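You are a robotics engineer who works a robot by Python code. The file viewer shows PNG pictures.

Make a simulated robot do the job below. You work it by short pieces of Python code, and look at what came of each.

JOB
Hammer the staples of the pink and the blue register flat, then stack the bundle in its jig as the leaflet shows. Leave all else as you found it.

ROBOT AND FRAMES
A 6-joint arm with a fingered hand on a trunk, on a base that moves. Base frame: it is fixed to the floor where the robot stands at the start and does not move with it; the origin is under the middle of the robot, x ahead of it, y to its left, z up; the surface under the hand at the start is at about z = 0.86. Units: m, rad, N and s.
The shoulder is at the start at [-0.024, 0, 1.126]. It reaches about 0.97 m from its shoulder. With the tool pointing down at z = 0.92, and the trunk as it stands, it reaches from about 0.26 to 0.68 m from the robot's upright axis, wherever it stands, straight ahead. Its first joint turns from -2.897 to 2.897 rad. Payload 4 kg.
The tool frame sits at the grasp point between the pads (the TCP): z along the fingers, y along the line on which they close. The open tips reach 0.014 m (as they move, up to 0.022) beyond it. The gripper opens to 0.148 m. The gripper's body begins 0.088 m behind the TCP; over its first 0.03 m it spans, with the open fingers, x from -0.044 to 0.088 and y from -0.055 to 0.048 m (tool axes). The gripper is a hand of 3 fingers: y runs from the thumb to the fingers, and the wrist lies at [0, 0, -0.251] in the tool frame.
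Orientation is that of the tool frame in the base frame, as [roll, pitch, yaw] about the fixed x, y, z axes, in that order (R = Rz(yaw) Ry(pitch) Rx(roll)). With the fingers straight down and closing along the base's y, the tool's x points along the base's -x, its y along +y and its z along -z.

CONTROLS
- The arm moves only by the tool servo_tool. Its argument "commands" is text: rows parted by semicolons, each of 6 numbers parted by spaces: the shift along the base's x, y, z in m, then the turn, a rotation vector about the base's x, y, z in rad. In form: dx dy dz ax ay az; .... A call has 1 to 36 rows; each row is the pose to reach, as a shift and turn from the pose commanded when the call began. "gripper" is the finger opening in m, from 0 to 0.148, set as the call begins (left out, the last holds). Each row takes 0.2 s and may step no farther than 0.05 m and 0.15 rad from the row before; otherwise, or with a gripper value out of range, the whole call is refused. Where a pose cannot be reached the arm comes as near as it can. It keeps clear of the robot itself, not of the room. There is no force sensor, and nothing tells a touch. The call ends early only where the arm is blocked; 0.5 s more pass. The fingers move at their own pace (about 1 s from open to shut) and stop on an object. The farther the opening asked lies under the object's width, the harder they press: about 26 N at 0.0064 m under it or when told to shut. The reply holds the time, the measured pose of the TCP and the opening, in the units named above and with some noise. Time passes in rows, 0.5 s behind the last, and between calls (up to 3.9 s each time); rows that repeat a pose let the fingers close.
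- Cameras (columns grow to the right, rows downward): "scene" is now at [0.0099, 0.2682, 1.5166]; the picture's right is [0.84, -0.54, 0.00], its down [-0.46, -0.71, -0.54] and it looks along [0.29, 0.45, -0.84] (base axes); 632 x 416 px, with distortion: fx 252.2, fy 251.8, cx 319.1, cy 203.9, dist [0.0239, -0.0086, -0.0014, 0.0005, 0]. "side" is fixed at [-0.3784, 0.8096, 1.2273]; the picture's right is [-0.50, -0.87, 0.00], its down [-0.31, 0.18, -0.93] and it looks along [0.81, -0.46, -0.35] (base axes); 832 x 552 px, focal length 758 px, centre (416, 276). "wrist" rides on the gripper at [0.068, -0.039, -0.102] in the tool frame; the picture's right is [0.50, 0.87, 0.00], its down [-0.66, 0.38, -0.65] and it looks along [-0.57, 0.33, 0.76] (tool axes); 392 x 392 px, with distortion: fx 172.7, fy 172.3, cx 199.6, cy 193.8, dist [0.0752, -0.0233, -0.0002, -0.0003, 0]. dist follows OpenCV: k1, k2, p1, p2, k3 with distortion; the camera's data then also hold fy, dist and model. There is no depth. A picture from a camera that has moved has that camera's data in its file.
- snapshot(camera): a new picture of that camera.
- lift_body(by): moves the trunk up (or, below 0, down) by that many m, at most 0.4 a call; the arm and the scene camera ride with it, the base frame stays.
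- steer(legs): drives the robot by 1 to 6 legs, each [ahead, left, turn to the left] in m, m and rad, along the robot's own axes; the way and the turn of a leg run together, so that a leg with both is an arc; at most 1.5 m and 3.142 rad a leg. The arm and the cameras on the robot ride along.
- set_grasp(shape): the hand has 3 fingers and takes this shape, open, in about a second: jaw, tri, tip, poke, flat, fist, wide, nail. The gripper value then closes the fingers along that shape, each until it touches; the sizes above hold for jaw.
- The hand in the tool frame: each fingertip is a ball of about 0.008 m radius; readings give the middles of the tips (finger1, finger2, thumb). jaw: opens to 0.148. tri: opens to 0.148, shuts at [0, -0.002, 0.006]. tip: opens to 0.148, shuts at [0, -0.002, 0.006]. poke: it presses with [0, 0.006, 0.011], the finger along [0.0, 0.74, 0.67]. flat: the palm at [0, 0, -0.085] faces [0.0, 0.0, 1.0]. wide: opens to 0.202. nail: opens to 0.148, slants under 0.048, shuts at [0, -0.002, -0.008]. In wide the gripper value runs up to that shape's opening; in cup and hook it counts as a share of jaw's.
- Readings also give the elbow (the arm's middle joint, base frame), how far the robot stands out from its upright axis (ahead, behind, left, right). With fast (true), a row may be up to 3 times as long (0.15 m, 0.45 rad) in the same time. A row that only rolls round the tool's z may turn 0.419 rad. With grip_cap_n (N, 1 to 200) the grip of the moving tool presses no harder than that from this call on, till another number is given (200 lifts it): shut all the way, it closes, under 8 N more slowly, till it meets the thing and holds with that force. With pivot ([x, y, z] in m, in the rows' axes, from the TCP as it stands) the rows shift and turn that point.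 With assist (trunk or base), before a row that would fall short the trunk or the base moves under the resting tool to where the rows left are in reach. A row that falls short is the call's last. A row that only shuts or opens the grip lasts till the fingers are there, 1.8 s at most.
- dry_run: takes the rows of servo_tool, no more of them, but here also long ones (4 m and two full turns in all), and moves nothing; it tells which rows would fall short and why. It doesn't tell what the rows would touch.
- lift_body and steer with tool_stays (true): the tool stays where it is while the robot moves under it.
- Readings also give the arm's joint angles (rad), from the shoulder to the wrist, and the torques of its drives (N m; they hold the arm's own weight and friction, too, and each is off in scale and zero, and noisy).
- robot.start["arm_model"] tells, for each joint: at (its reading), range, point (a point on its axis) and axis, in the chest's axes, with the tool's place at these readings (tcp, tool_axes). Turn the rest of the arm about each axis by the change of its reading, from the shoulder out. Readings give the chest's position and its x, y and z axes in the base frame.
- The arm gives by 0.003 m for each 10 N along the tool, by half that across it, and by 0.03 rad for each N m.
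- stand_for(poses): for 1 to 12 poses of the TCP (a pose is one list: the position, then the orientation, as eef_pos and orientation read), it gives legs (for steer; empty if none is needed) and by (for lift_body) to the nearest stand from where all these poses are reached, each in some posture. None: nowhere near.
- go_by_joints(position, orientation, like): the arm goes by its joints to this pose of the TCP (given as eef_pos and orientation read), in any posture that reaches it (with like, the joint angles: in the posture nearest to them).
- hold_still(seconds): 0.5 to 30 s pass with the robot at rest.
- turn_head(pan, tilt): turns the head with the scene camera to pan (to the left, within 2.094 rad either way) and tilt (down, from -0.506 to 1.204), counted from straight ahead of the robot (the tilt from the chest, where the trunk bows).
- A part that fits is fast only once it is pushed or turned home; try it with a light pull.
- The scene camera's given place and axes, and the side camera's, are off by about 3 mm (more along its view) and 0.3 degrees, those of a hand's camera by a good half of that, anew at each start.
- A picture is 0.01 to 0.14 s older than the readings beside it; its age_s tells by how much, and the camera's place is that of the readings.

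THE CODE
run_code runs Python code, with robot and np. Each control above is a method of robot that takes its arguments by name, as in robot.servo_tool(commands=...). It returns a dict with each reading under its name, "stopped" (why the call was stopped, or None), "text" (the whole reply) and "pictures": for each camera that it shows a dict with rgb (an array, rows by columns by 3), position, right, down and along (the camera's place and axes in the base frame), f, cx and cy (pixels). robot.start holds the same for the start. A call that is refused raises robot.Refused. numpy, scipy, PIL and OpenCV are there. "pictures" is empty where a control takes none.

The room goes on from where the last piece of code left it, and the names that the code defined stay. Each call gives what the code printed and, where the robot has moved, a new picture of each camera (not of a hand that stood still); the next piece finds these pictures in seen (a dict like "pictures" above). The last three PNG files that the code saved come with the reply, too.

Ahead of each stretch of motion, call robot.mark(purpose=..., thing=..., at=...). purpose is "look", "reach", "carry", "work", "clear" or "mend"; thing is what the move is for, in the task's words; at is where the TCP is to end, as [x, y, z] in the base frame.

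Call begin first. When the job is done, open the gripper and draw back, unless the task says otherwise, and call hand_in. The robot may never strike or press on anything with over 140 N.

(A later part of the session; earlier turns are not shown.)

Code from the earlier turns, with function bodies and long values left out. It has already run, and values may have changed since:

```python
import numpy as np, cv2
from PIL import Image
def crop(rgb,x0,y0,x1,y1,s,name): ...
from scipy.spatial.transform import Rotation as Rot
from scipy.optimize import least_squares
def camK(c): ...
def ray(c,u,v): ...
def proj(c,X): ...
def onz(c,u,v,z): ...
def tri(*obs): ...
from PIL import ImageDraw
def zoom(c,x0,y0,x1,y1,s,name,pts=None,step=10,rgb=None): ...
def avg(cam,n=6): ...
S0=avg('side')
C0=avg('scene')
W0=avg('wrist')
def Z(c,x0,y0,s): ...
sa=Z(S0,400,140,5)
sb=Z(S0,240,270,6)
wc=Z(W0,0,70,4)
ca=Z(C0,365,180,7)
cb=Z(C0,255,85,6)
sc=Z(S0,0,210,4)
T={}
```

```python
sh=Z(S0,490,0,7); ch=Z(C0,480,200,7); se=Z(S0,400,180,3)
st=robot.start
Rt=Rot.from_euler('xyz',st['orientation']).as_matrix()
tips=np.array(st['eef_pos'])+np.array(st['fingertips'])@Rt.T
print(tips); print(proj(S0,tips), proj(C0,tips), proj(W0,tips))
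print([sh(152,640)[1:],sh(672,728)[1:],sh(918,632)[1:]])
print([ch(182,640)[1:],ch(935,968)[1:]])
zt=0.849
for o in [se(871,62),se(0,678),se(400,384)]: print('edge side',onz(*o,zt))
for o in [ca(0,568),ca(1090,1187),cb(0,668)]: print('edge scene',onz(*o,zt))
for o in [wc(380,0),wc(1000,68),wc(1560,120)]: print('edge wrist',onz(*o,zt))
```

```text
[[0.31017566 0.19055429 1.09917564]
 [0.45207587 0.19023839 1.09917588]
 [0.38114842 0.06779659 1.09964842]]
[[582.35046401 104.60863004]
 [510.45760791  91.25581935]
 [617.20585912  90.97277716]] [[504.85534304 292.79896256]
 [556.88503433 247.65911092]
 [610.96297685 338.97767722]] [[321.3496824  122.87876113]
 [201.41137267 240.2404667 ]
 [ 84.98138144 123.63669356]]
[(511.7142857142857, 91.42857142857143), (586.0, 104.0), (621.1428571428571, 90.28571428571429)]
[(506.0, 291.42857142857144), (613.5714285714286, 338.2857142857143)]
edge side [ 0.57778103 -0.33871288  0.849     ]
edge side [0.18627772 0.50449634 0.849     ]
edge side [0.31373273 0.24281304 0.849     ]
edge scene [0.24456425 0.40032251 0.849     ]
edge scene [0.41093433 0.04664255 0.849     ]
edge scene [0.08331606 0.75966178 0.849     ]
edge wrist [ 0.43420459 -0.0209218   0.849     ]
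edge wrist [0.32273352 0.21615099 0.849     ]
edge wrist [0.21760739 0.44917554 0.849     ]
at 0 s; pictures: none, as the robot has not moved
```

```python
def corr(c,d):
    # d: shift (camera axes), rotation vector (camera axes)
    c2=dict(c); R=np.array([c['right'],c['down'],c['along']],float)
    U,_,Vt=np.linalg.svd(R); R=U@Vt
    c2['position']=np.array(c['position'])+R.T@d[:3]
    R2=Rot.from_rotvec(d[3:]).as_matrix().T@R
    c2['right'],c2['down'],c2['along']=R2
    return c2
def rect(p,L=0.297,Wd=0.21):
    x,y,z,a=p; w=np.array([np.cos(a),np.sin(a),0]); u=np.array([np.sin(a),-np.cos(a),0]); c=np.array([x,y,z])
    return dict(FR=c+u*L/2+w*Wd/2,NR=c+u*L/2-w*Wd/2,FL=c-u*L/2+w*Wd/2,NL=c-u*L/2-w*Wd/2)
obs={'pink':{'FR':[sa(160,455),ca(1028,430),wc(727,513)],'NR':[sa(779,574),ca(920,922),wc(726,174)],'FL':[sb(394,112),ca(292,104),wc(1174,537)],'NL':[sb(1240,337),ca(96,494)]},
'blue':{'FR':[sb(236,142),cb(808,610)],'NR':[sb(1130,378),cb(638,944)],'FL':[sc(211,758),cb(308,402)],'NL':[sc(887,1056),cb(94,676)]},
'yel':{'FL':[sc(50,762),cb(332,357)],'NL':[sc(586,1109),cb(94,594)],'FR':[cb(787,592)]},
'gA':{'NR':[sc(884,368),cb(790,517)],'FR':[sc(482,221),cb(946,290)]},
'gB':{'FR':[sc(345,238),cb(916,243)],'FL':[cb(490,92)],'NL':[cb(324,284)]}}
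tipobs=[(1,sh(152,640)),(0,sh(672,728)),(2,sh(918,632)),(0,ch(182,640)),(2,ch(935,968))]
names=list(obs); cams=[S0,C0,W0]
def ci(c): return [i for i,k in enumerate(cams) if k is c][0]
def res(v):
    cs=[corr(c,v[6*i:6*i+6]) for i,c in enumerate(cams)]
    r=[]
    for i,s in enumerate([1,1,.6]):
        r+=list(v[6*i:6*i+6]/(s*np.array([.002,.002,.004,.004,.004,.004])))
    for j,n in enumerate(names):
        R=rect(v[20+4*j:24+4*j],v[18],v[19])
        for k,L in obs[n].items():
            for c,a,b in L: r+=list((proj(cs[ci(c)],R[k])[0]-[a,b])/.4)
    for t,(c,a,b) in tipobs: r+=list((proj(cs[ci(c)],tips[t])[0]-[a,b])/1.0)
    r+=[(v[18]-.297)/.003,(v[19]-.21)/.003]
    return np.array(r)
v0=np.r_[np.zeros(18),.297,.21,[.444,.309,.872,.46],[.277,.618,.886,.48],[.3,.65,.877,.4],[.52,.77,.873,.4],[.53,.8,.871,.5]]
o=least_squares(res,v0); v=o.x
print(np.round(v[:18].reshape(3,6),4),v[18:20],np.sqrt(np.mean(o.fun**2)))
for j,n in enumerate(names): print(n,v[20+4*j:24+4*j].round(4),np.degrees(v[23+4*j]))
dS,dC,dW=v[:6],v[6:12],v[12:18]
S=corr(S0,dS);C=corr(C0,dC);W=corr(W0,dW)
mp={id(S0):S,id(C0):C,id(W0):W}
def fx(o): return (mp[id(o[0])],o[1],o[2])
print('plate',tri(*map(fx,[sa(829,612),ca(893,962),wc(729,125)])), tri(*map(fx,[se(237,418),ca(228,597)])), tri(*map(fx,[se(237,448),ca(217,609)])))
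print('jig',tri(*map(fx,[sa(889,596),ca(1020,1053),wc(632,113)])),tri(*map(fx,[sa(889,617),ca(1007,1055)])))
```

```text
[[-0.0019  0.0021  0.003   0.0031 -0.0017  0.0018]
 [ 0.001   0.0007  0.003  -0.0057 -0.0021  0.0005]
 [ 0.0007  0.0001  0.0012 -0.0001  0.0011 -0.0015]] [0.29676207 0.21009766] 0.6301781359725975
pink [0.4431 0.3096 0.871  0.4605] 26.38357266959384
blue [0.2766 0.6174 0.8846 0.4869] 27.897384593978124
yel [0.2922 0.6524 0.8759 0.3863] 22.13257720353987
gA [0.5196 0.7727 0.8718 0.4051] 23.209791731541948
gB [0.5283 0.8046 0.87   0.4728] 27.088484400080297
plate (array([0.3999, 0.1243, 0.8633]), [[-0.3, -0.2], [-0.0, 1.2], [0.4, 1.3]]) (array([0.3017, 0.3395, 0.8605]), [[-0.5, -0.2], [-0.0, 0.3]]) (array([0.3007, 0.3397, 0.8479]), [[-0.4, -0.2], [-0.0, 0.2]])
jig (array([0.4187, 0.084 , 0.8549]), [[0.4, 0.1], [0.0, -0.0], [0.1, 0.3]]) (array([0.4184, 0.0841, 0.8486]), [[0.1, 0.0], [0.0, -0.0]])
at 0 s; pictures: none, as the robot has not moved
```

```python
zt=0.848
E=np.array([onz(*fx(o),zt) for o in [se(871,62),se(0,678),se(400,384),ca(0,568),ca(1090,1187),cb(0,668),wc(380,0),wc(1000,68),wc(1560,120)]])
m=E.mean(0); d=np.linalg.svd(E-m)[2][0]; d=d*np.sign(d[0]); PHI=np.arctan2(d[0],-d[1]); print(np.degrees(PHI))
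ew=np.array([np.cos(PHI),np.sin(PHI),0]); eu=np.array([np.sin(PHI),-np.cos(PHI),0]); ez=np.array([0,0,1.])
print((E-m)@ew, m@ew)
O=ew*(m@ew)
RT=np.array([eu,ew,ez]).T   # table axes in base
def toB(p): return O+np.array(p,float)@RT.T
def toT(p): return (np.array(p,float)-O)@RT
for j,n in enumerate(names):
    p=v[20+4*j:24+4*j]; print(n,toT(p[:3]).round(4),round(np.degrees(p[3]-PHI),1),{k:toT(q)[:2].round(3).tolist() for k,q in rect(p).items()})
def ortho(c,z,u0,u1,w0,w1,ppm,name=None,grid=0.05):
    us=np.arange(u0,u1,1/ppm); ws=np.arange(w1,w0,-1/ppm)
    U,Wv=np.meshgrid(us,ws); X=toB(np.c_[U.ravel(),Wv.ravel(),np.full(U.size,z)])
    K,d,R,p=camK(c); Y=(X-p)@R.T; bad=Y[:,2]<0.02
    x=Y[:,0]/Y[:,2];y=Y[:,1]/Y[:,2];r2=x*x+y*y; bad|=r2>2.8
    f=1+d[0]*r2+d[1]*r2**2
    xd=x*f+2*d[2]*x*y+d[3]*(r2+2*x*x); yd=y*f+d[2]*(r2+2*y*y)+2*d[3]*x*y
    mx=(K[0,0]*xd+K[0,2]-.5);my=(K[1,1]*yd+K[1,2]-.5); mx[bad]=-9
    im=cv2.remap(c['rgb'],mx.reshape(U.shape).astype('f4'),my.reshape(U.shape).astype('f4'),cv2.INTER_CUBIC)
    im=Image.fromarray(im); dr=ImageDraw.Draw(im)
    if grid:
      for a in np.arange(np.ceil(u0/grid)*grid,u1,grid):
        X=(a-u0)*ppm; dr.text((X-12,2),'%.3g'%round(a,4),fill=(255,255,0))
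        for b in np.arange(np.ceil(w0/grid)*grid,w1,grid):
            Y=(w1-b)*ppm; dr.line([X-2,Y,X+2,Y],fill=(255,0,0)); dr.line([X,Y-2,X,Y+2],fill=(255,0,0))
      for b in np.arange(np.ceil(w0/grid)*grid,w1,grid): dr.text((2,(w1-b)*ppm-5),'%.3g'%round(b,4),fill=(255,255,0))
    if name: im.save(name)
    return im
ortho(C,zt,-0.75,0.65,-0.1,0.75,1000,'a.png');ortho(S,zt,-0.75,0.65,-0.1,0.75,1000,'b.png');ortho(W,zt,-0.75,0.65,-0.1,0.75,1000,'c.png')
print('robot',toT([0,0,0]),'side cam',toT(S['position']))
```

```text
24.850680362674716
[ 0.00085882 -0.00203364  0.00429576 -0.00145728  0.00134392  0.0027083
 -0.00123743 -0.00326215 -0.0012163 ] 0.3876098222500398
pink [-0.0947  0.1446  0.871 ] 1.5 {'FR': [0.051, 0.254], 'NR': [0.057, 0.044], 'FL': [-0.246, 0.246], 'NL': [-0.24, 0.036]}
blue [-0.444   0.1228  0.8846] 3.0 {'FR': [-0.301, 0.236], 'NR': [-0.29, 0.026], 'FL': [-0.598, 0.22], 'NL': [-0.587, 0.01]}
yel [-0.4692  0.1517  0.8759] -2.7 {'FR': [-0.316, 0.25], 'NR': [-0.326, 0.04], 'FL': [-0.613, 0.264], 'NL': [-0.623, 0.054]}
gA [-0.4828  0.4086  0.8718] -1.6 {'FR': [-0.331, 0.509], 'NR': [-0.337, 0.299], 'FL': [-0.628, 0.518], 'NL': [-0.634, 0.308]}
gB [-0.508   0.4299  0.87  ] 2.2 {'FR': [-0.364, 0.541], 'NR': [-0.356, 0.331], 'FL': [-0.661, 0.529], 'NL': [-0.652, 0.319]}
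robot [-1.45948884e-17 -3.87609822e-01  0.00000000e+00] side cam [-0.89307479 -0.38801093  1.22423268]
at 0 s; pictures: a.png, b.png, c.png
```

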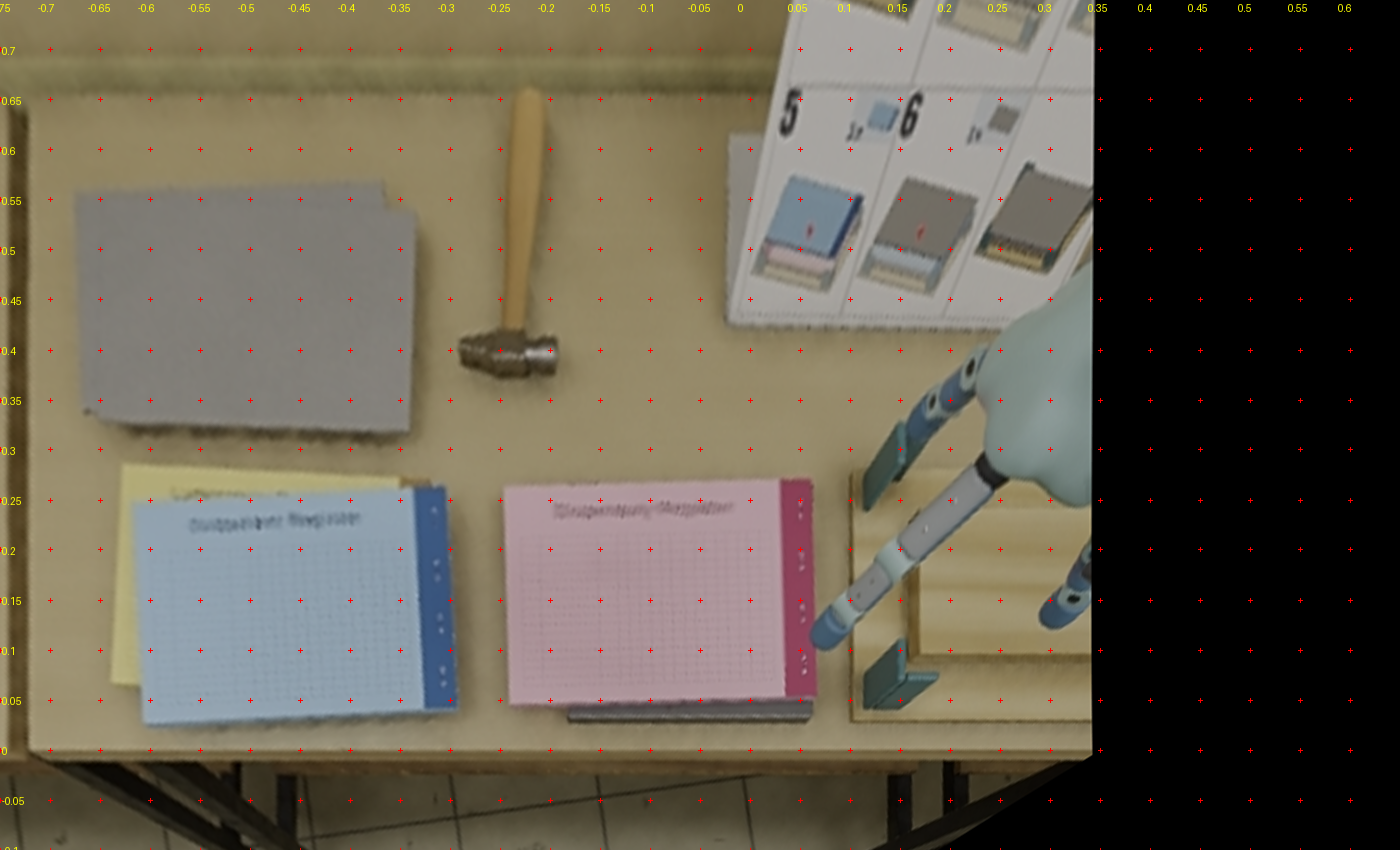

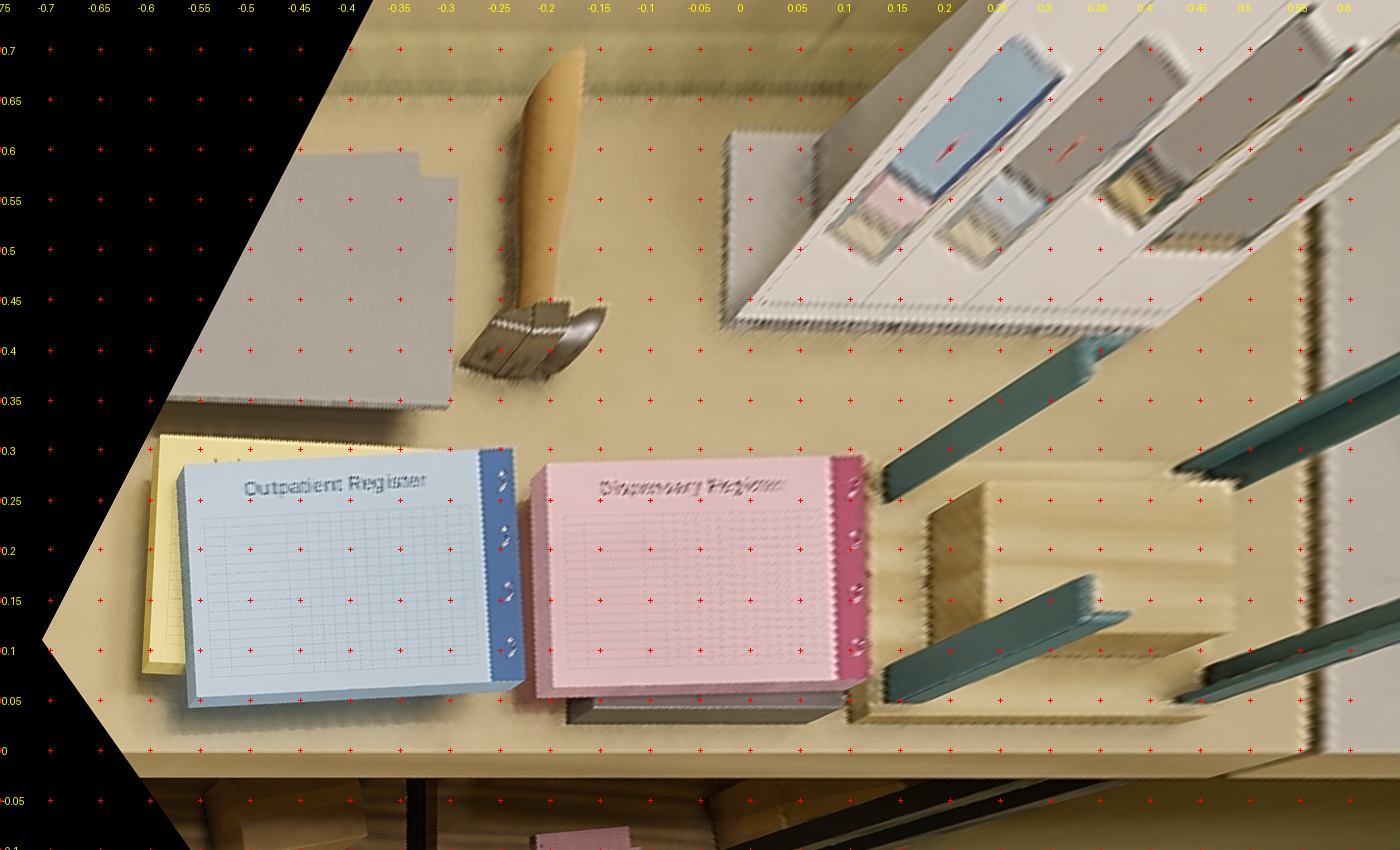

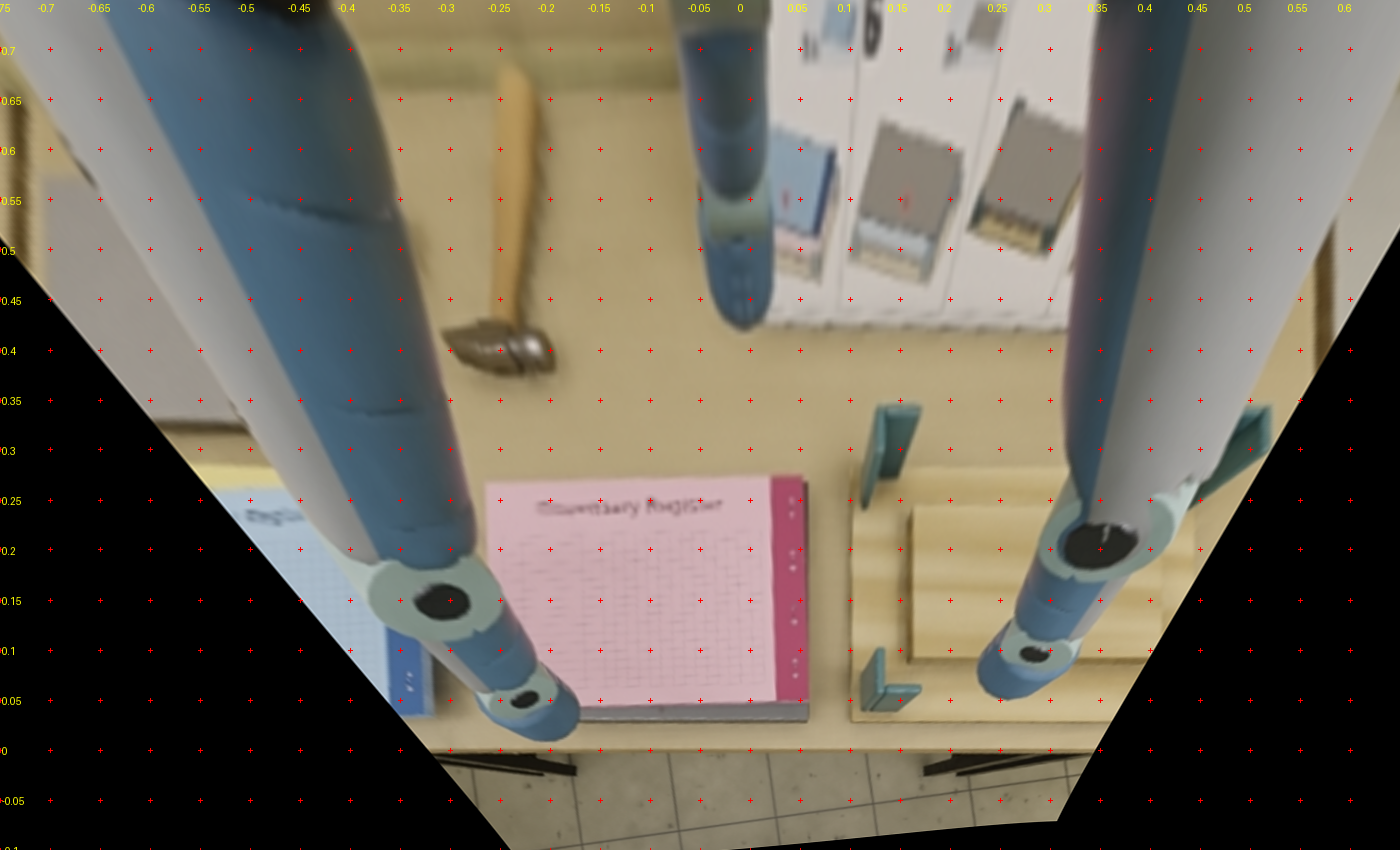

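```python
def triT(*o):
    X,r=tri(*map(fx,o)); return toT(X).round(4),r
ortho(C,0.862,-0.33,-0.15,0.33,0.68,3000,'a.png',grid=0.02)
zoom(S,115,215,285,305,8,'b.png')
print('jig posts')
print('NL outer top',triT(sa(893,374),ca(1205,1020),wc(578,172)))
print('NL left arm end top',triT(sa(785,360),ca(1212,920),wc(588,260)))
print('NL front arm end top',triT(sa(935,355),ca(1316,1080),wc(494,172)))
print('FL left arm end top',triT(sa(322,280),ca(1283,508),wc(635,472)))
print('plat FL',triT(sa(415,385),wc(562,467)))
def poseT(p,zdir,ydir):
    z=RT@np.array(zdir,float); z/=np.linalg.norm(z); y=RT@np.array(ydir,float); y-=z*(y@z); y/=np.linalg.norm(y)
    return toB(p),np.array([np.cross(y,z),y,z]).T
def lst(P): return [float(x) for x in P[0]]+[float(x) for x in Rot.from_matrix(P[1]).as_euler('xyz')]
for w in (0.44,0.46,0.48):
    r=robot.stand_for(poses=[lst(poseT([-0.233,w,0.866],[0.1,0,-1],[1,0,0])),lst(poseT([-0.233,w,0.96],[0.1,0,-1],[1,0,0]))]); print(r['text'] if isinstance(r,dict) else r)
print(onz(C,350,400,0.1),onz(C,285,412,0.1))
for z in(0.6,0.7,0.8): print(onz(S,798,395,z))
```

```text
jig posts
NL outer top (array([0.1103, 0.0362, 0.9191]), [[0.3, -0.3], [-0.7, 0.6], [-0.1, 1.3]])
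NL left arm end top (array([0.1104, 0.0705, 0.9172]), [[0.2, 0.1], [0.1, 0.3], [0.3, 0.6]])
NL front arm end top (array([0.1426, 0.0384, 0.9169]), [[-0.6, -0.2], [-0.0, 0.4], [-0.0, -0.1]])
FL left arm end top (array([0.102 , 0.2156, 0.916 ]), [[6.2, 3.6], [-5.2, 3.5], [-0.5, 10.2]])
plat FL (array([0.152 , 0.2206, 0.8745]), [[0.2, 0.2], [0.0, 0.2]])
legs: [[0.225, 0.3, 0.0]]
by: -0.1
legs: [[0.225, 0.3, 0.0]]
by: -0.1
legs: [[0.225, 0.3, 0.0]]
by: -0.1
[0.04852804 0.08033373 0.1       ] [-0.21256045  0.19956204  0.1       ]
[ 0.26808164 -0.27944785  0.6       ]
[ 0.16495269 -0.10488781  0.7       ]
[0.06182373 0.06967222 0.8       ]
at 0 s; pictures: scene, wrist, side, a.png, b.png
```

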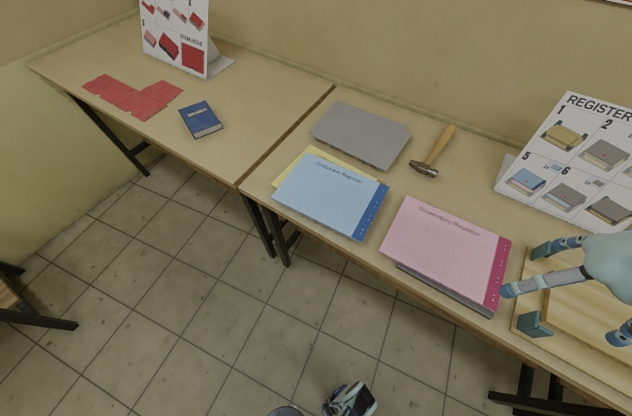

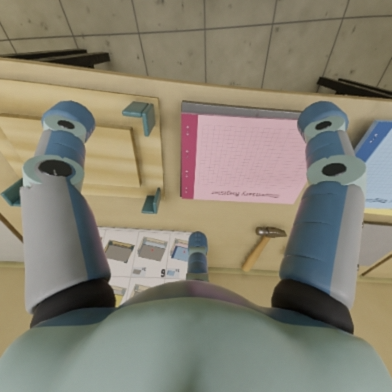

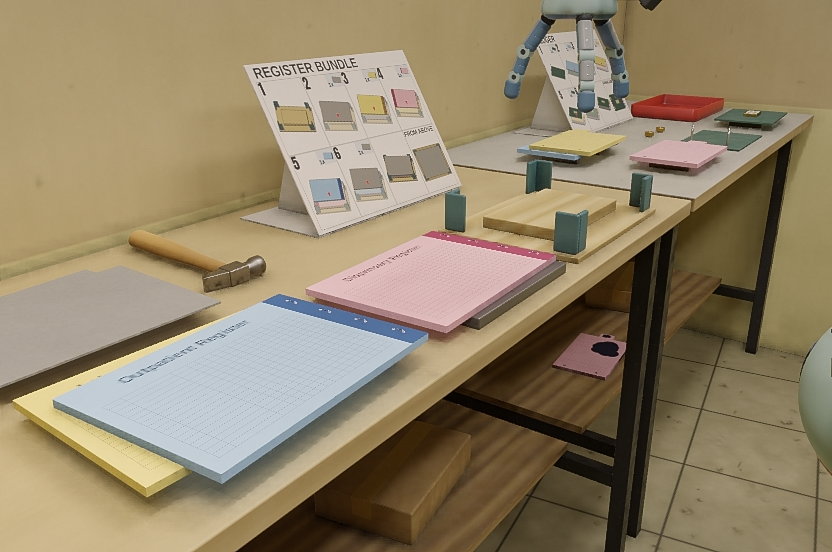

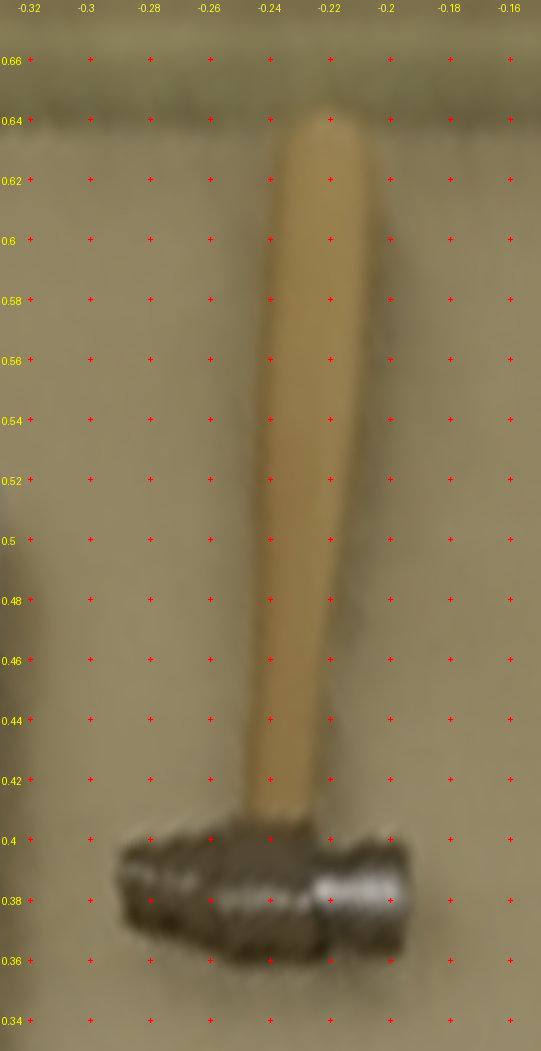

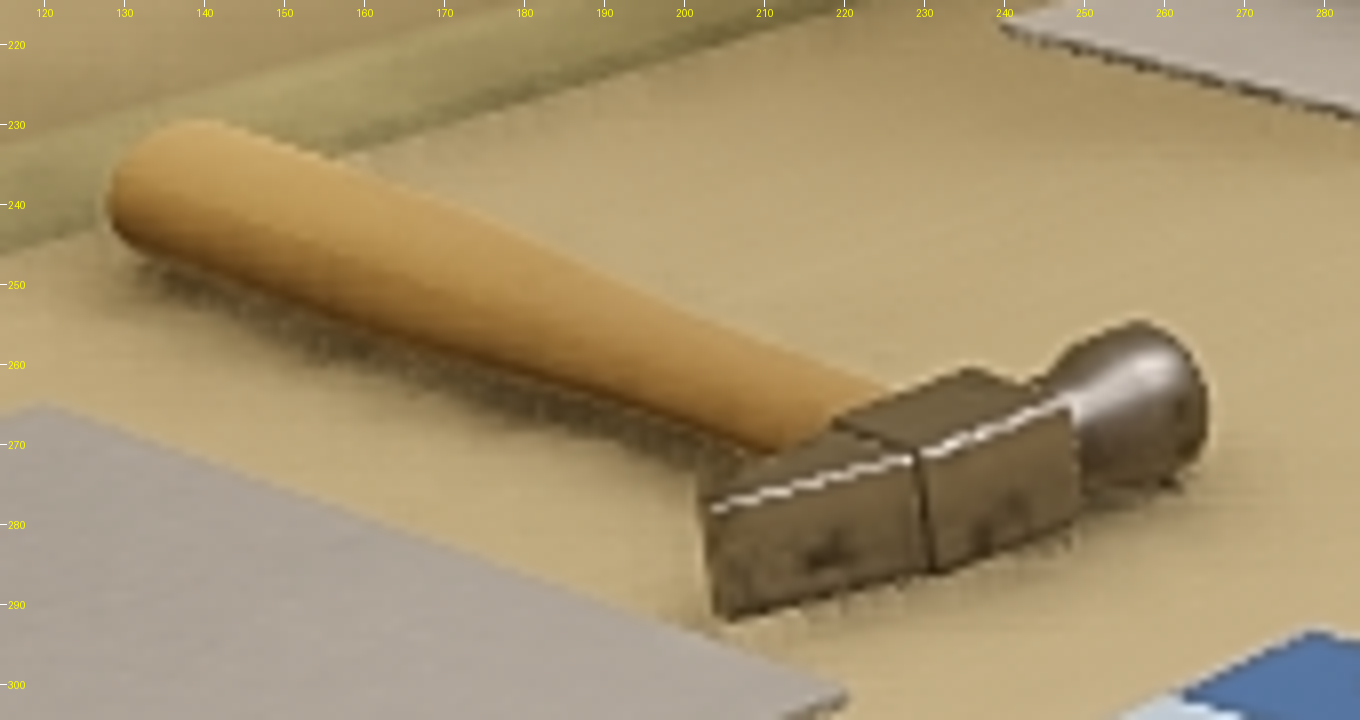

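```python
zoom(C0,240,350,420,416,7,'a.png')
AM=robot.start['arm_model']
at=np.array(AM['at']);rng=np.array(AM['range']);pts=np.array(AM['point']);axs=np.array(AM['axis'])
J=[0,1,3,4,5,6]
print(np.array(AM['tool_axes']), np.array(robot.start['chest axes']))
Rc0=np.array(robot.start['chest axes']).T; pc0=np.array(robot.start['chest position'])
print('check', pc0+Rc0@np.array(AM['tcp']), Rc0@np.array(AM['tool_axes']).T)
def fk(q,pc,Rc,full=False):
    R=np.eye(3);t=np.zeros(3);P=[]
    for j in J:
        P.append(pc+Rc@(R@pts[j]+t))
        a=axs[j]/np.linalg.norm(axs[j]); Rj=Rot.from_rotvec(a*(q[j]-at[j])).as_matrix()
        t=R@(pts[j]-Rj@pts[j])+t; R=R@Rj
    p=pc+Rc@(R@np.array(AM['tcp'])+t); Rr=Rc@R@np.array(AM['tool_axes']).T
    return (p,Rr,np.array(P)) if full else (p,Rr)
print(fk(at,pc0,Rc0,True))
for w in (0.46,):
  for u in (-0.233,):
    P=poseT([u,w,0.866],[0.1,0,-1],[1,0,0])
    Rn=Rot.from_euler('xyz',robot.start['orientation']).as_matrix()
    print(robot.dry_run(commands=' '.join('%.4f'%x for x in np.r_[P[0]-robot.start['eef_pos'],Rot.from_matrix(P[1]@Rn.T).as_rotvec()]))['text'])
for x in (0.6,0.65,0.7,0.75,0.8,0.85,0.9):
    print(x,robot.stand_for(poses=[[x,0,0.866,np.pi,0,0]])['text'].replace('\n',' '))
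```

```text
[[-0.9912  0.     -0.1321]
 [ 0.      1.      0.    ]
 [ 0.1321  0.     -0.9912]] [[ 0.9912  0.     -0.1321]
 [ 0.      1.      0.    ]
 [ 0.1321  0.      0.9912]]
check [0.38273874 0.1476     1.10566548] [[-9.99927850e-01  0.00000000e+00  1.04049924e-17]
 [ 0.00000000e+00  1.00000000e+00  0.00000000e+00]
 [ 1.04049924e-17  0.00000000e+00 -9.99927850e-01]]
(array([0.38273874, 0.1476    , 1.10566548]), array([[-9.99927850e-01,  0.00000000e+00,  1.04049924e-17],
       [ 0.00000000e+00,  1.00000000e+00,  0.00000000e+00],
       [ 1.04049924e-17,  0.00000000e+00, -9.99927850e-01]]), array([[-4.50907500e-02, -5.00000000e-04,  9.59611000e-01],
       [-2.29640000e-02, -5.00000000e-04,  1.12563700e+00],
       [ 8.49091700e-02,  2.32000000e-02,  1.48542634e+00],
       [ 1.91899550e-01,  6.64000000e-02,  1.46693045e+00],
       [ 3.82756870e-01,  1.47600000e-01,  1.35635119e+00],
       [ 3.82807290e-01,  1.47600000e-01,  1.28633338e+00]]))
would fall short: row 1 (row 1: the arm is stretched; short by 0.199 m and 0.96 rad; no clear posture reaches the last pose from here; it does with the base 0.212 m ahead and 0.212 to the left; with assist the robot looks for a place from which the rows are in reach)
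fingertips at the last pose, as now bent (base frame): [[0.753, 0.558, 0.864], [0.624, 0.499, 0.865], [0.637, 0.64, 0.852]]
0.6 legs: [[0.075, 0.0, 0.0]] by: 0.0
0.65 legs: [[0.15, 0.0, 0.0]] by: 0.0
0.7 legs: [[0.15, 0.0, 0.0]] by: 0.0
0.75 legs: [[0.225, 0.0, 0.0]] by: 0.0
0.8 legs: [[0.3, 0.0, 0.0]] by: 0.0
0.85 legs: [[0.3, 0.0, 0.0]] by: 0.0
0.9 legs: [[0.375, 0.0, 0.0]] by: -0.1
at 0 s; pictures: scene, wrist, side, a.png
```

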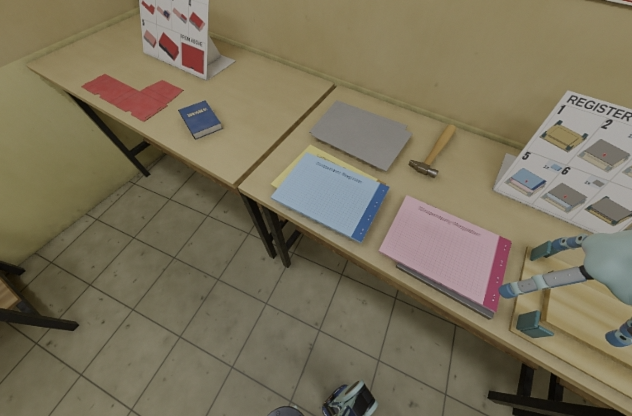

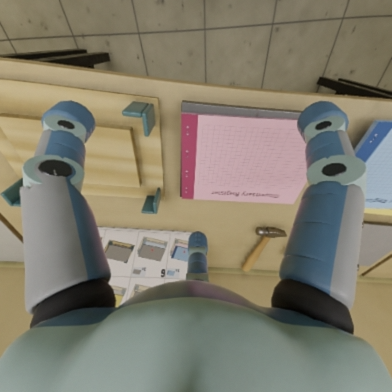

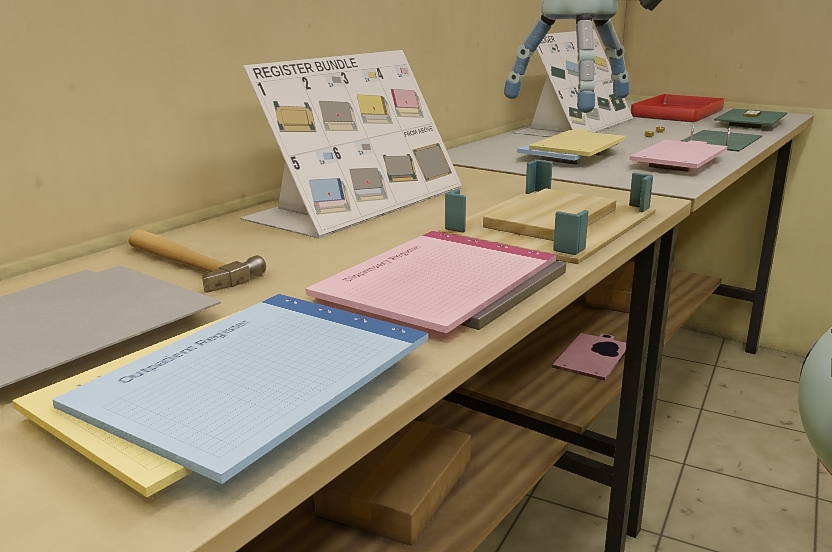

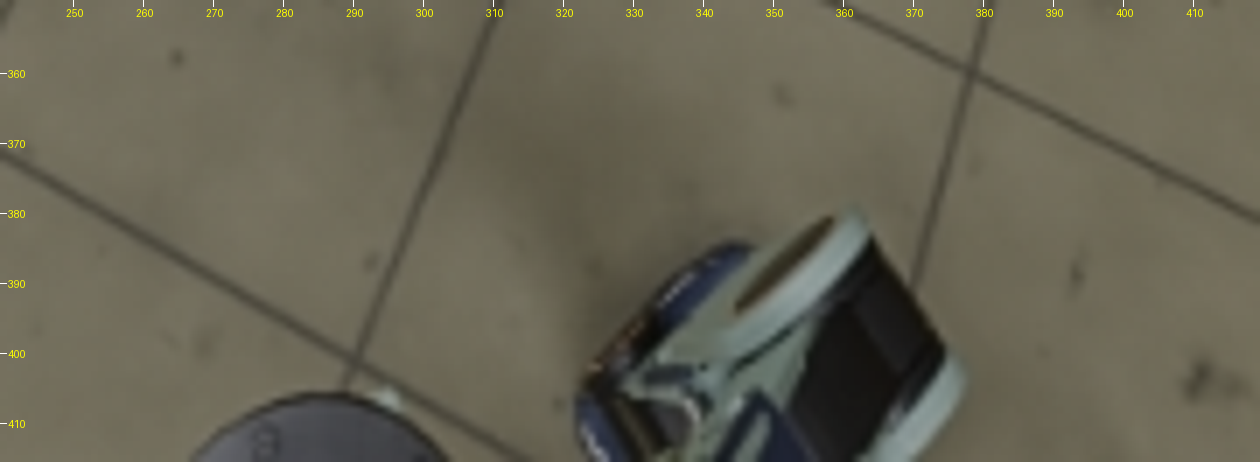

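```python
robot.mark(purpose="look",thing="jig and the room before the table",at=[0.381,0.150,1.105])
r=robot.turn_head(pan=-0.2,tilt=1.15)
print(r['text'])
C1raw=avg('scene'); C1=corr(C1raw,dC)
zoom(C1,0,0,632,416,2,'a.png',step=50)
```

```text
time: 1.8
eef_pos: [0.3812, 0.1495, 1.1053]
orientation: [-3.141, 0.0, -3.141]
gripper_width: 0.1478
shape: jaw
fingertips: [[0.071, 0.0411, 0.0061], [-0.0709, 0.0407, 0.0061], [0.0001, -0.0817, 0.0057]]
joint angles: [-0.379, 0.07, 0.0, 1.869, -0.056, 1.08, -1.169]
joint torques: [-0.03, -11.41, -0.43, -7.72, -0.11, -0.04, 0.01]
elbow: [0.0839, 0.0249, 1.4849]
trunk travel left (down, up): [-0.275, 0.042]
robot x, y, heading: [-0.0006, -0.0011, -0.0]
stands out: [0.464, 0.278, 0.344, 0.26]
chest position: [-0.0527, -0.0005, 1.1296]
chest axes: [[0.9912, 0.0, -0.1321], [0.0, 1.0, 0.0], [0.1321, 0.0, 0.9912]]
head pan, tilt: [-0.199, 1.15]
at 2 s; pictures: scene, wrist, side, a.png
```

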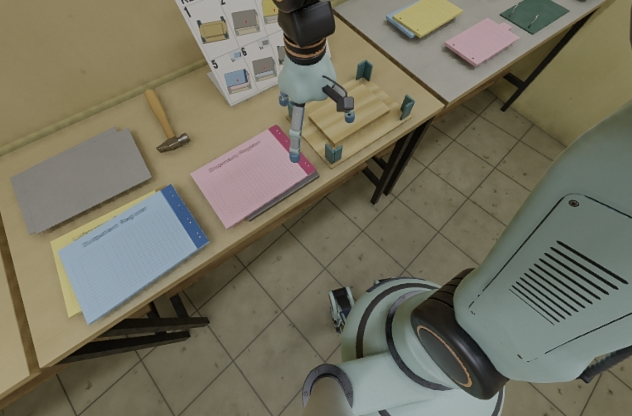

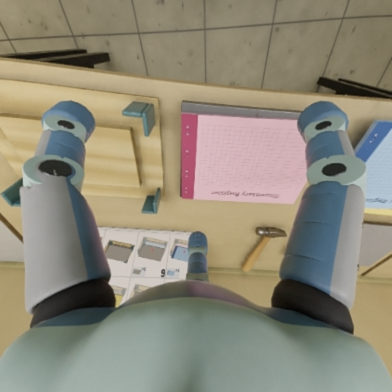

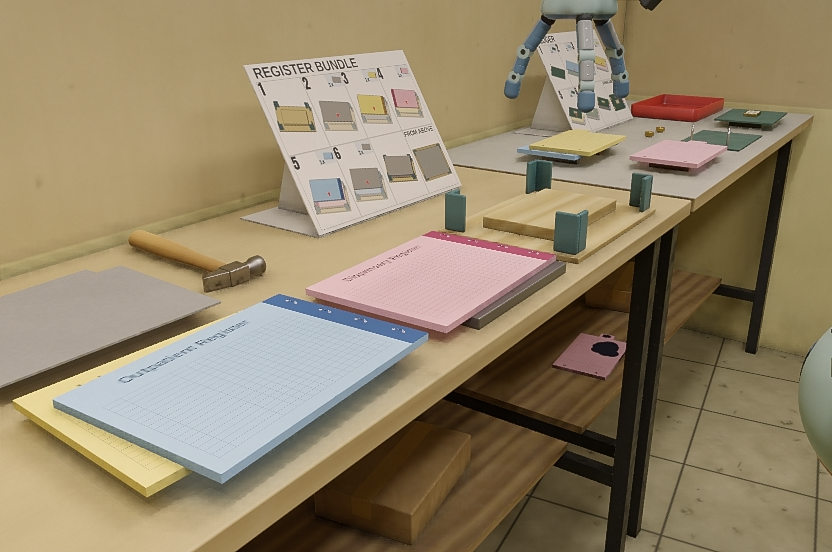

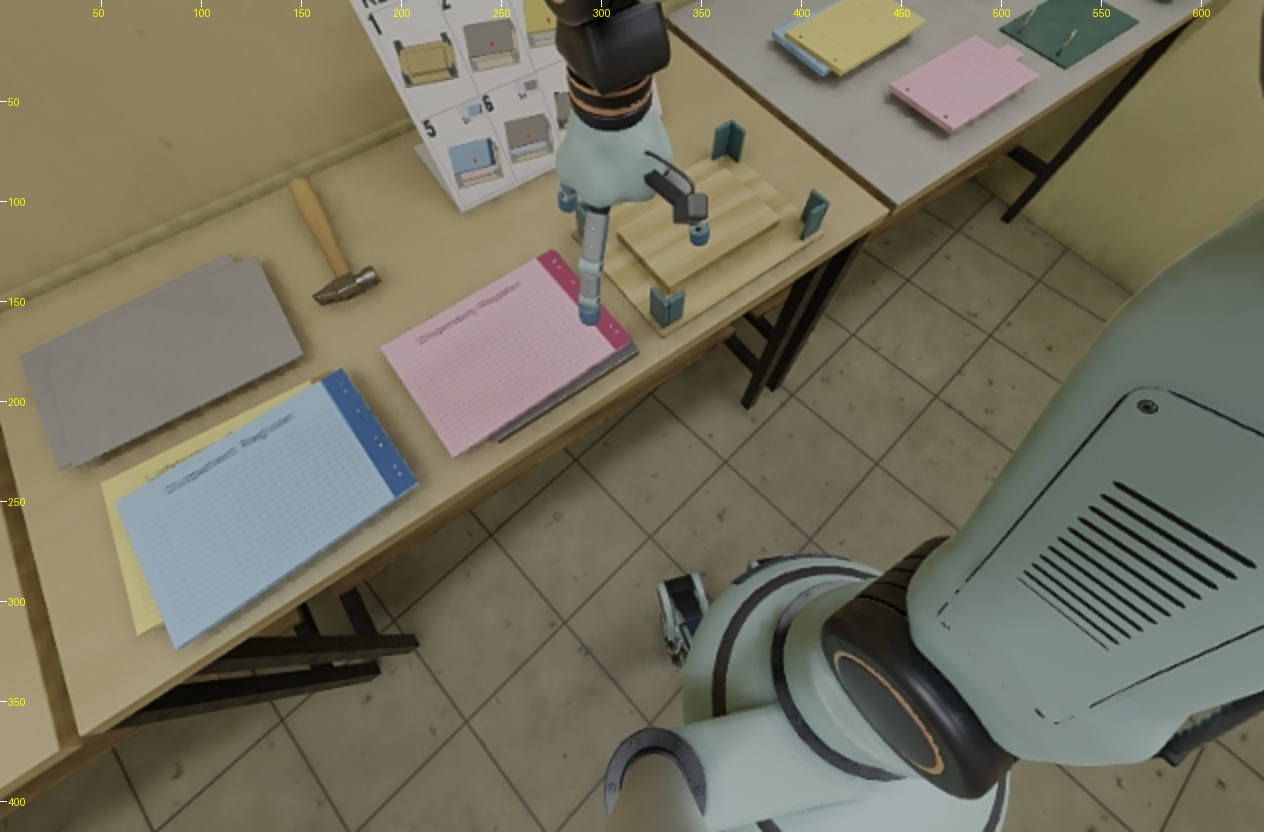

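```python
print(C1['position'],C['position'])
zoom(C1,315,260,450,350,8,'a.png')
zoom(C1,275,50,425,180,8,'b.png')
for z in (0.7,0.8,0.9,1.0): print(z,[onz(C1,u,v,z).round(3)[:2].tolist() for u,v in[(341,345),(355,305),(378,283),(410,277),(440,285)]])
for z in (0.0,0.2,0.4,0.6): print(z,[onz(C1,u,v,z).round(3)[:2].tolist() for u,v in[(329,292),(350,286),(338,332)]])
print('legs',[toT(onz(C1,u,v,0)).round(3) for u,v in[(208,322),(188,336),(374,202),(386,193)]])
print('shelf?',[ (z,toT(onz(S,*se(500,788)[1:],z)).round(3),toT(onz(S,*se(215,1116)[1:],z)).round(3)) for z in(0.2,0.3,0.4)])
```

```text
[0.0310944  0.19714015 1.50415055] [0.01126704 0.26854686 1.51366932]
0.7 [[-0.055, 0.154], [0.037, 0.09], [0.084, 0.005], [0.082, -0.096], [0.042, -0.177]]
0.8 [[-0.044, 0.16], [0.036, 0.103], [0.077, 0.029], [0.075, -0.06], [0.04, -0.13]]
0.9 [[-0.034, 0.165], [0.036, 0.116], [0.071, 0.053], [0.069, -0.023], [0.039, -0.084]]
1.0 [[-0.023, 0.17], [0.035, 0.13], [0.064, 0.077], [0.063, 0.013], [0.038, -0.037]]
0.0 [[0.137, 0.122], [0.145, -0.002], [-0.068, 0.118]]
0.2 [[0.123, 0.132], [0.13, 0.025], [-0.055, 0.129]]
0.4 [[0.109, 0.142], [0.115, 0.051], [-0.042, 0.139]]
0.6 [[0.095, 0.152], [0.1, 0.078], [-0.029, 0.15]]
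legs [array([-0.67 ,  0.052,  0.   ]), array([-0.783,  0.054,  0.   ]), array([0.52 , 0.058, 0.   ]), array([0.627, 0.061, 0.   ])]
shelf? [(0.2, array([0.6 , 0.23, 0.2 ]), array([0.141, 0.218, 0.2  ])), (0.3, array([0.454, 0.17 , 0.3  ]), array([0.04 , 0.159, 0.3  ])), (0.4, array([0.309, 0.109, 0.4  ]), array([-0.061,  0.099,  0.4  ]))]
at 2 s; pictures: a.png, b.png
```

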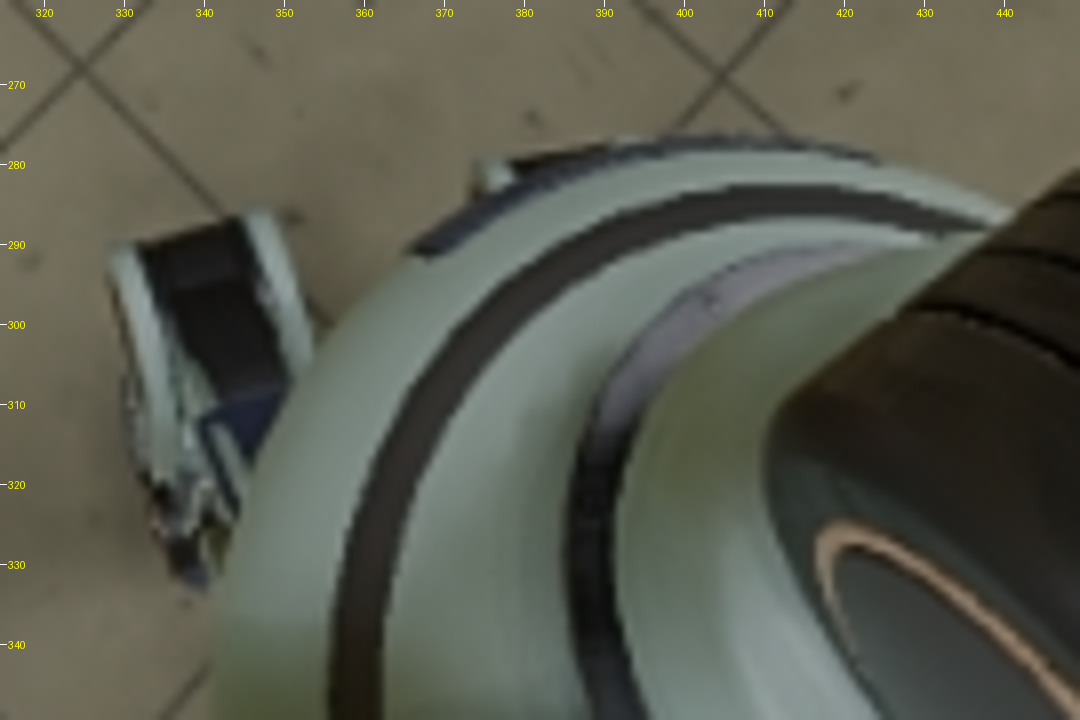

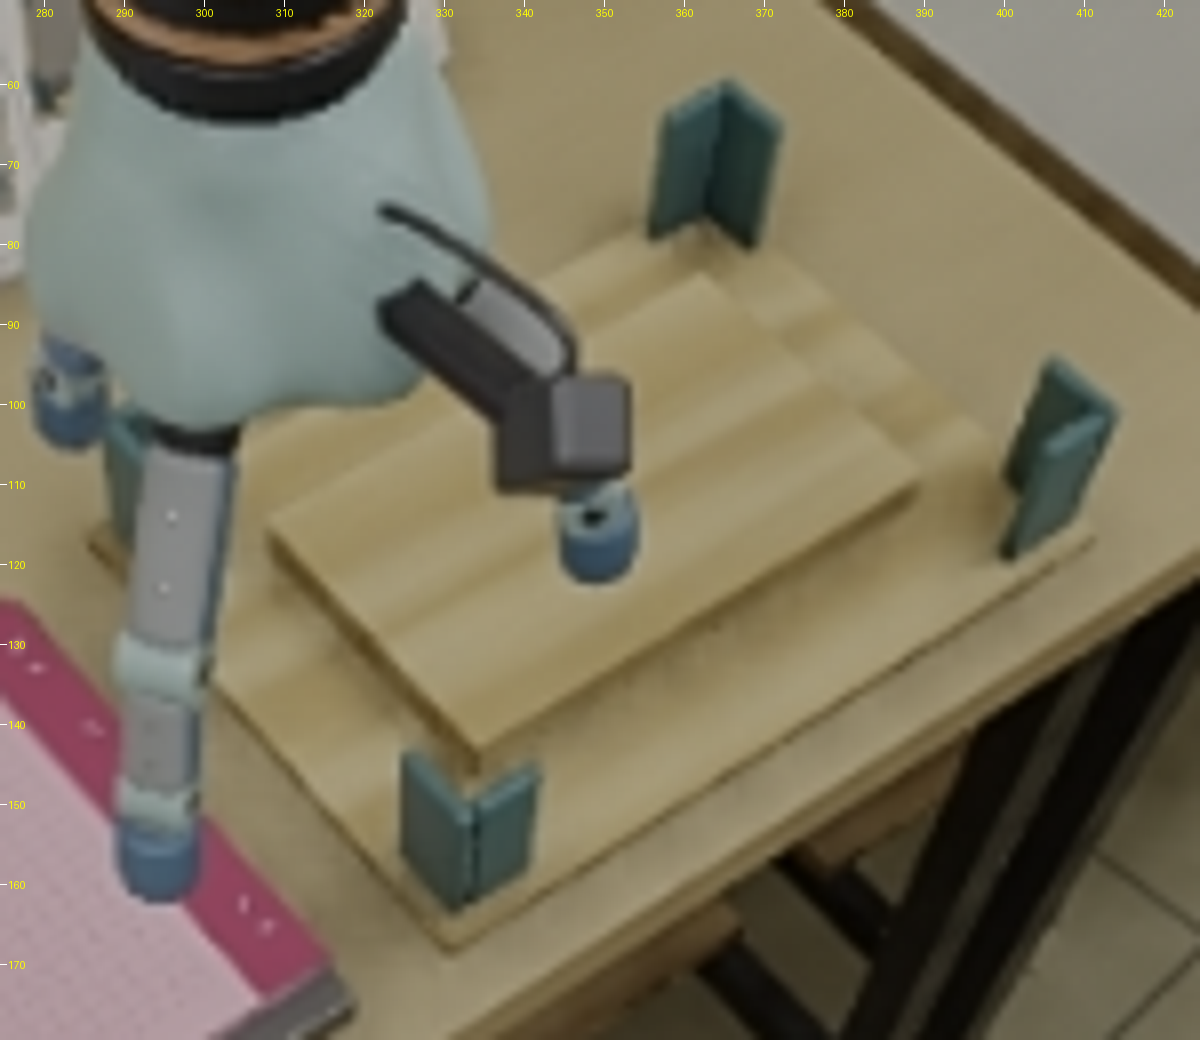

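```python
cj=Z(C1,275,50,8); sa2=Z(S,400,140,5); wc2=Z(W,0,70,4); ca2=Z(C,365,180,7)
def tT(*o):
    X,r=tri(*o); return toT(X).round(4),r
print('plat FL',tT(sa2(415,385),cj(268,525),wc2(562,467)))
print('plat NL',tT(cj(478,748),wc2(528,232),ca2(1268,988)))
print('plat NR',tT(sa2(1083,301),cj(922,470)))
print('plat FR',tT(sa2(730,243),cj(700,273)))
print('base NR',tT(sa2(1279,343),cj(1095,532)))
print('base NL',tT(sa2(889,596),cj(452,940)))
print('FR inner bottom',tT(sa2(683,255),cj(705,218)))
print('FR inner top',tT(sa2(683,108),cj(724,96)))
print('FR back arm end bottom',tT(sa2(638,268),cj(652,240)))
print('NR right arm end top',tT(sa2(1165,168),cj(1052,360)))
print('NR front arm end bottom outer',tT(sa2(1215,358),cj(1010,562)))
print('NR outer top',tT(sa2(1263,178),cj(1116,412)))
print('NL outer bottom',tT(sa2(888,570),cj(464,912)))
def overlay(c,box,s,name,lines,step=10,col=(255,0,0)):
    x0,y0,x1,y1=box
    zoom(c,x0,y0,x1,y1,s,name,step=step); im=Image.open(name); d=ImageDraw.Draw(im)
    for L in lines:
        L=np.array(L,float); P=np.concatenate([np.linspace(L[i],L[i+1],8) for i in range(len(L)-1)])
        uv=proj(c,toB(P)); d.line([((a-x0)*s,(b-y0)*s) for a,b in uv],fill=col)
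    im.save(name)
ortho(C1,0.855,0.05,0.52,-0.02,0.33,2500,'a.png',grid=0.02)
ortho(C1,0.919,0.05,0.52,-0.02,0.33,2500,'b.png',grid=0.02)
```

```text
plat FL (array([0.1525, 0.2201, 0.8741]), [[0.7, 0.4], [-0.4, -0.3], [-0.2, -0.1]])
plat NL (array([0.1414, 0.0695, 0.8962]), [[-0.5, 0.3], [-0.2, 0.4], [0.6, 0.7]])
plat NR (array([0.3829, 0.0829, 0.8742]), [[-0.4, -0.1], [0.2, 0.1]])
plat FR (array([0.3796, 0.2195, 0.8763]), [[-0.1, -0.0], [0.0, 0.0]])
base NR (array([0.4328, 0.0269, 0.8561]), [[-0.1, -0.0], [0.1, 0.1]])
base NL (array([0.1032, 0.0297, 0.8536]), [[-0.0, -0.0], [0.0, 0.0]])
FR inner bottom (array([0.4187, 0.2581, 0.858 ]), [[-0.1, -0.1], [0.1, 0.1]])
FR inner top (array([0.419 , 0.261 , 0.9153]), [[0.1, 0.1], [-0.1, -0.1]])
FR back arm end bottom (array([0.3918, 0.263 , 0.8574]), [[0.1, 0.1], [-0.1, -0.1]])
NR right arm end top (array([0.4251, 0.0717, 0.9155]), [[0.2, 0.1], [-0.1, -0.1]])
NR front arm end bottom outer (array([0.3922, 0.0357, 0.8583]), [[0.1, 0.0], [-0.1, -0.0]])
NR outer top (array([0.4246, 0.0364, 0.9168]), [[-0.1, -0.0], [0.0, 0.0]])
NL outer bottom (array([0.1124, 0.0345, 0.8582]), [[-0.1, -0.0], [0.0, 0.0]])
at 2 s; pictures: a.png, b.png
```

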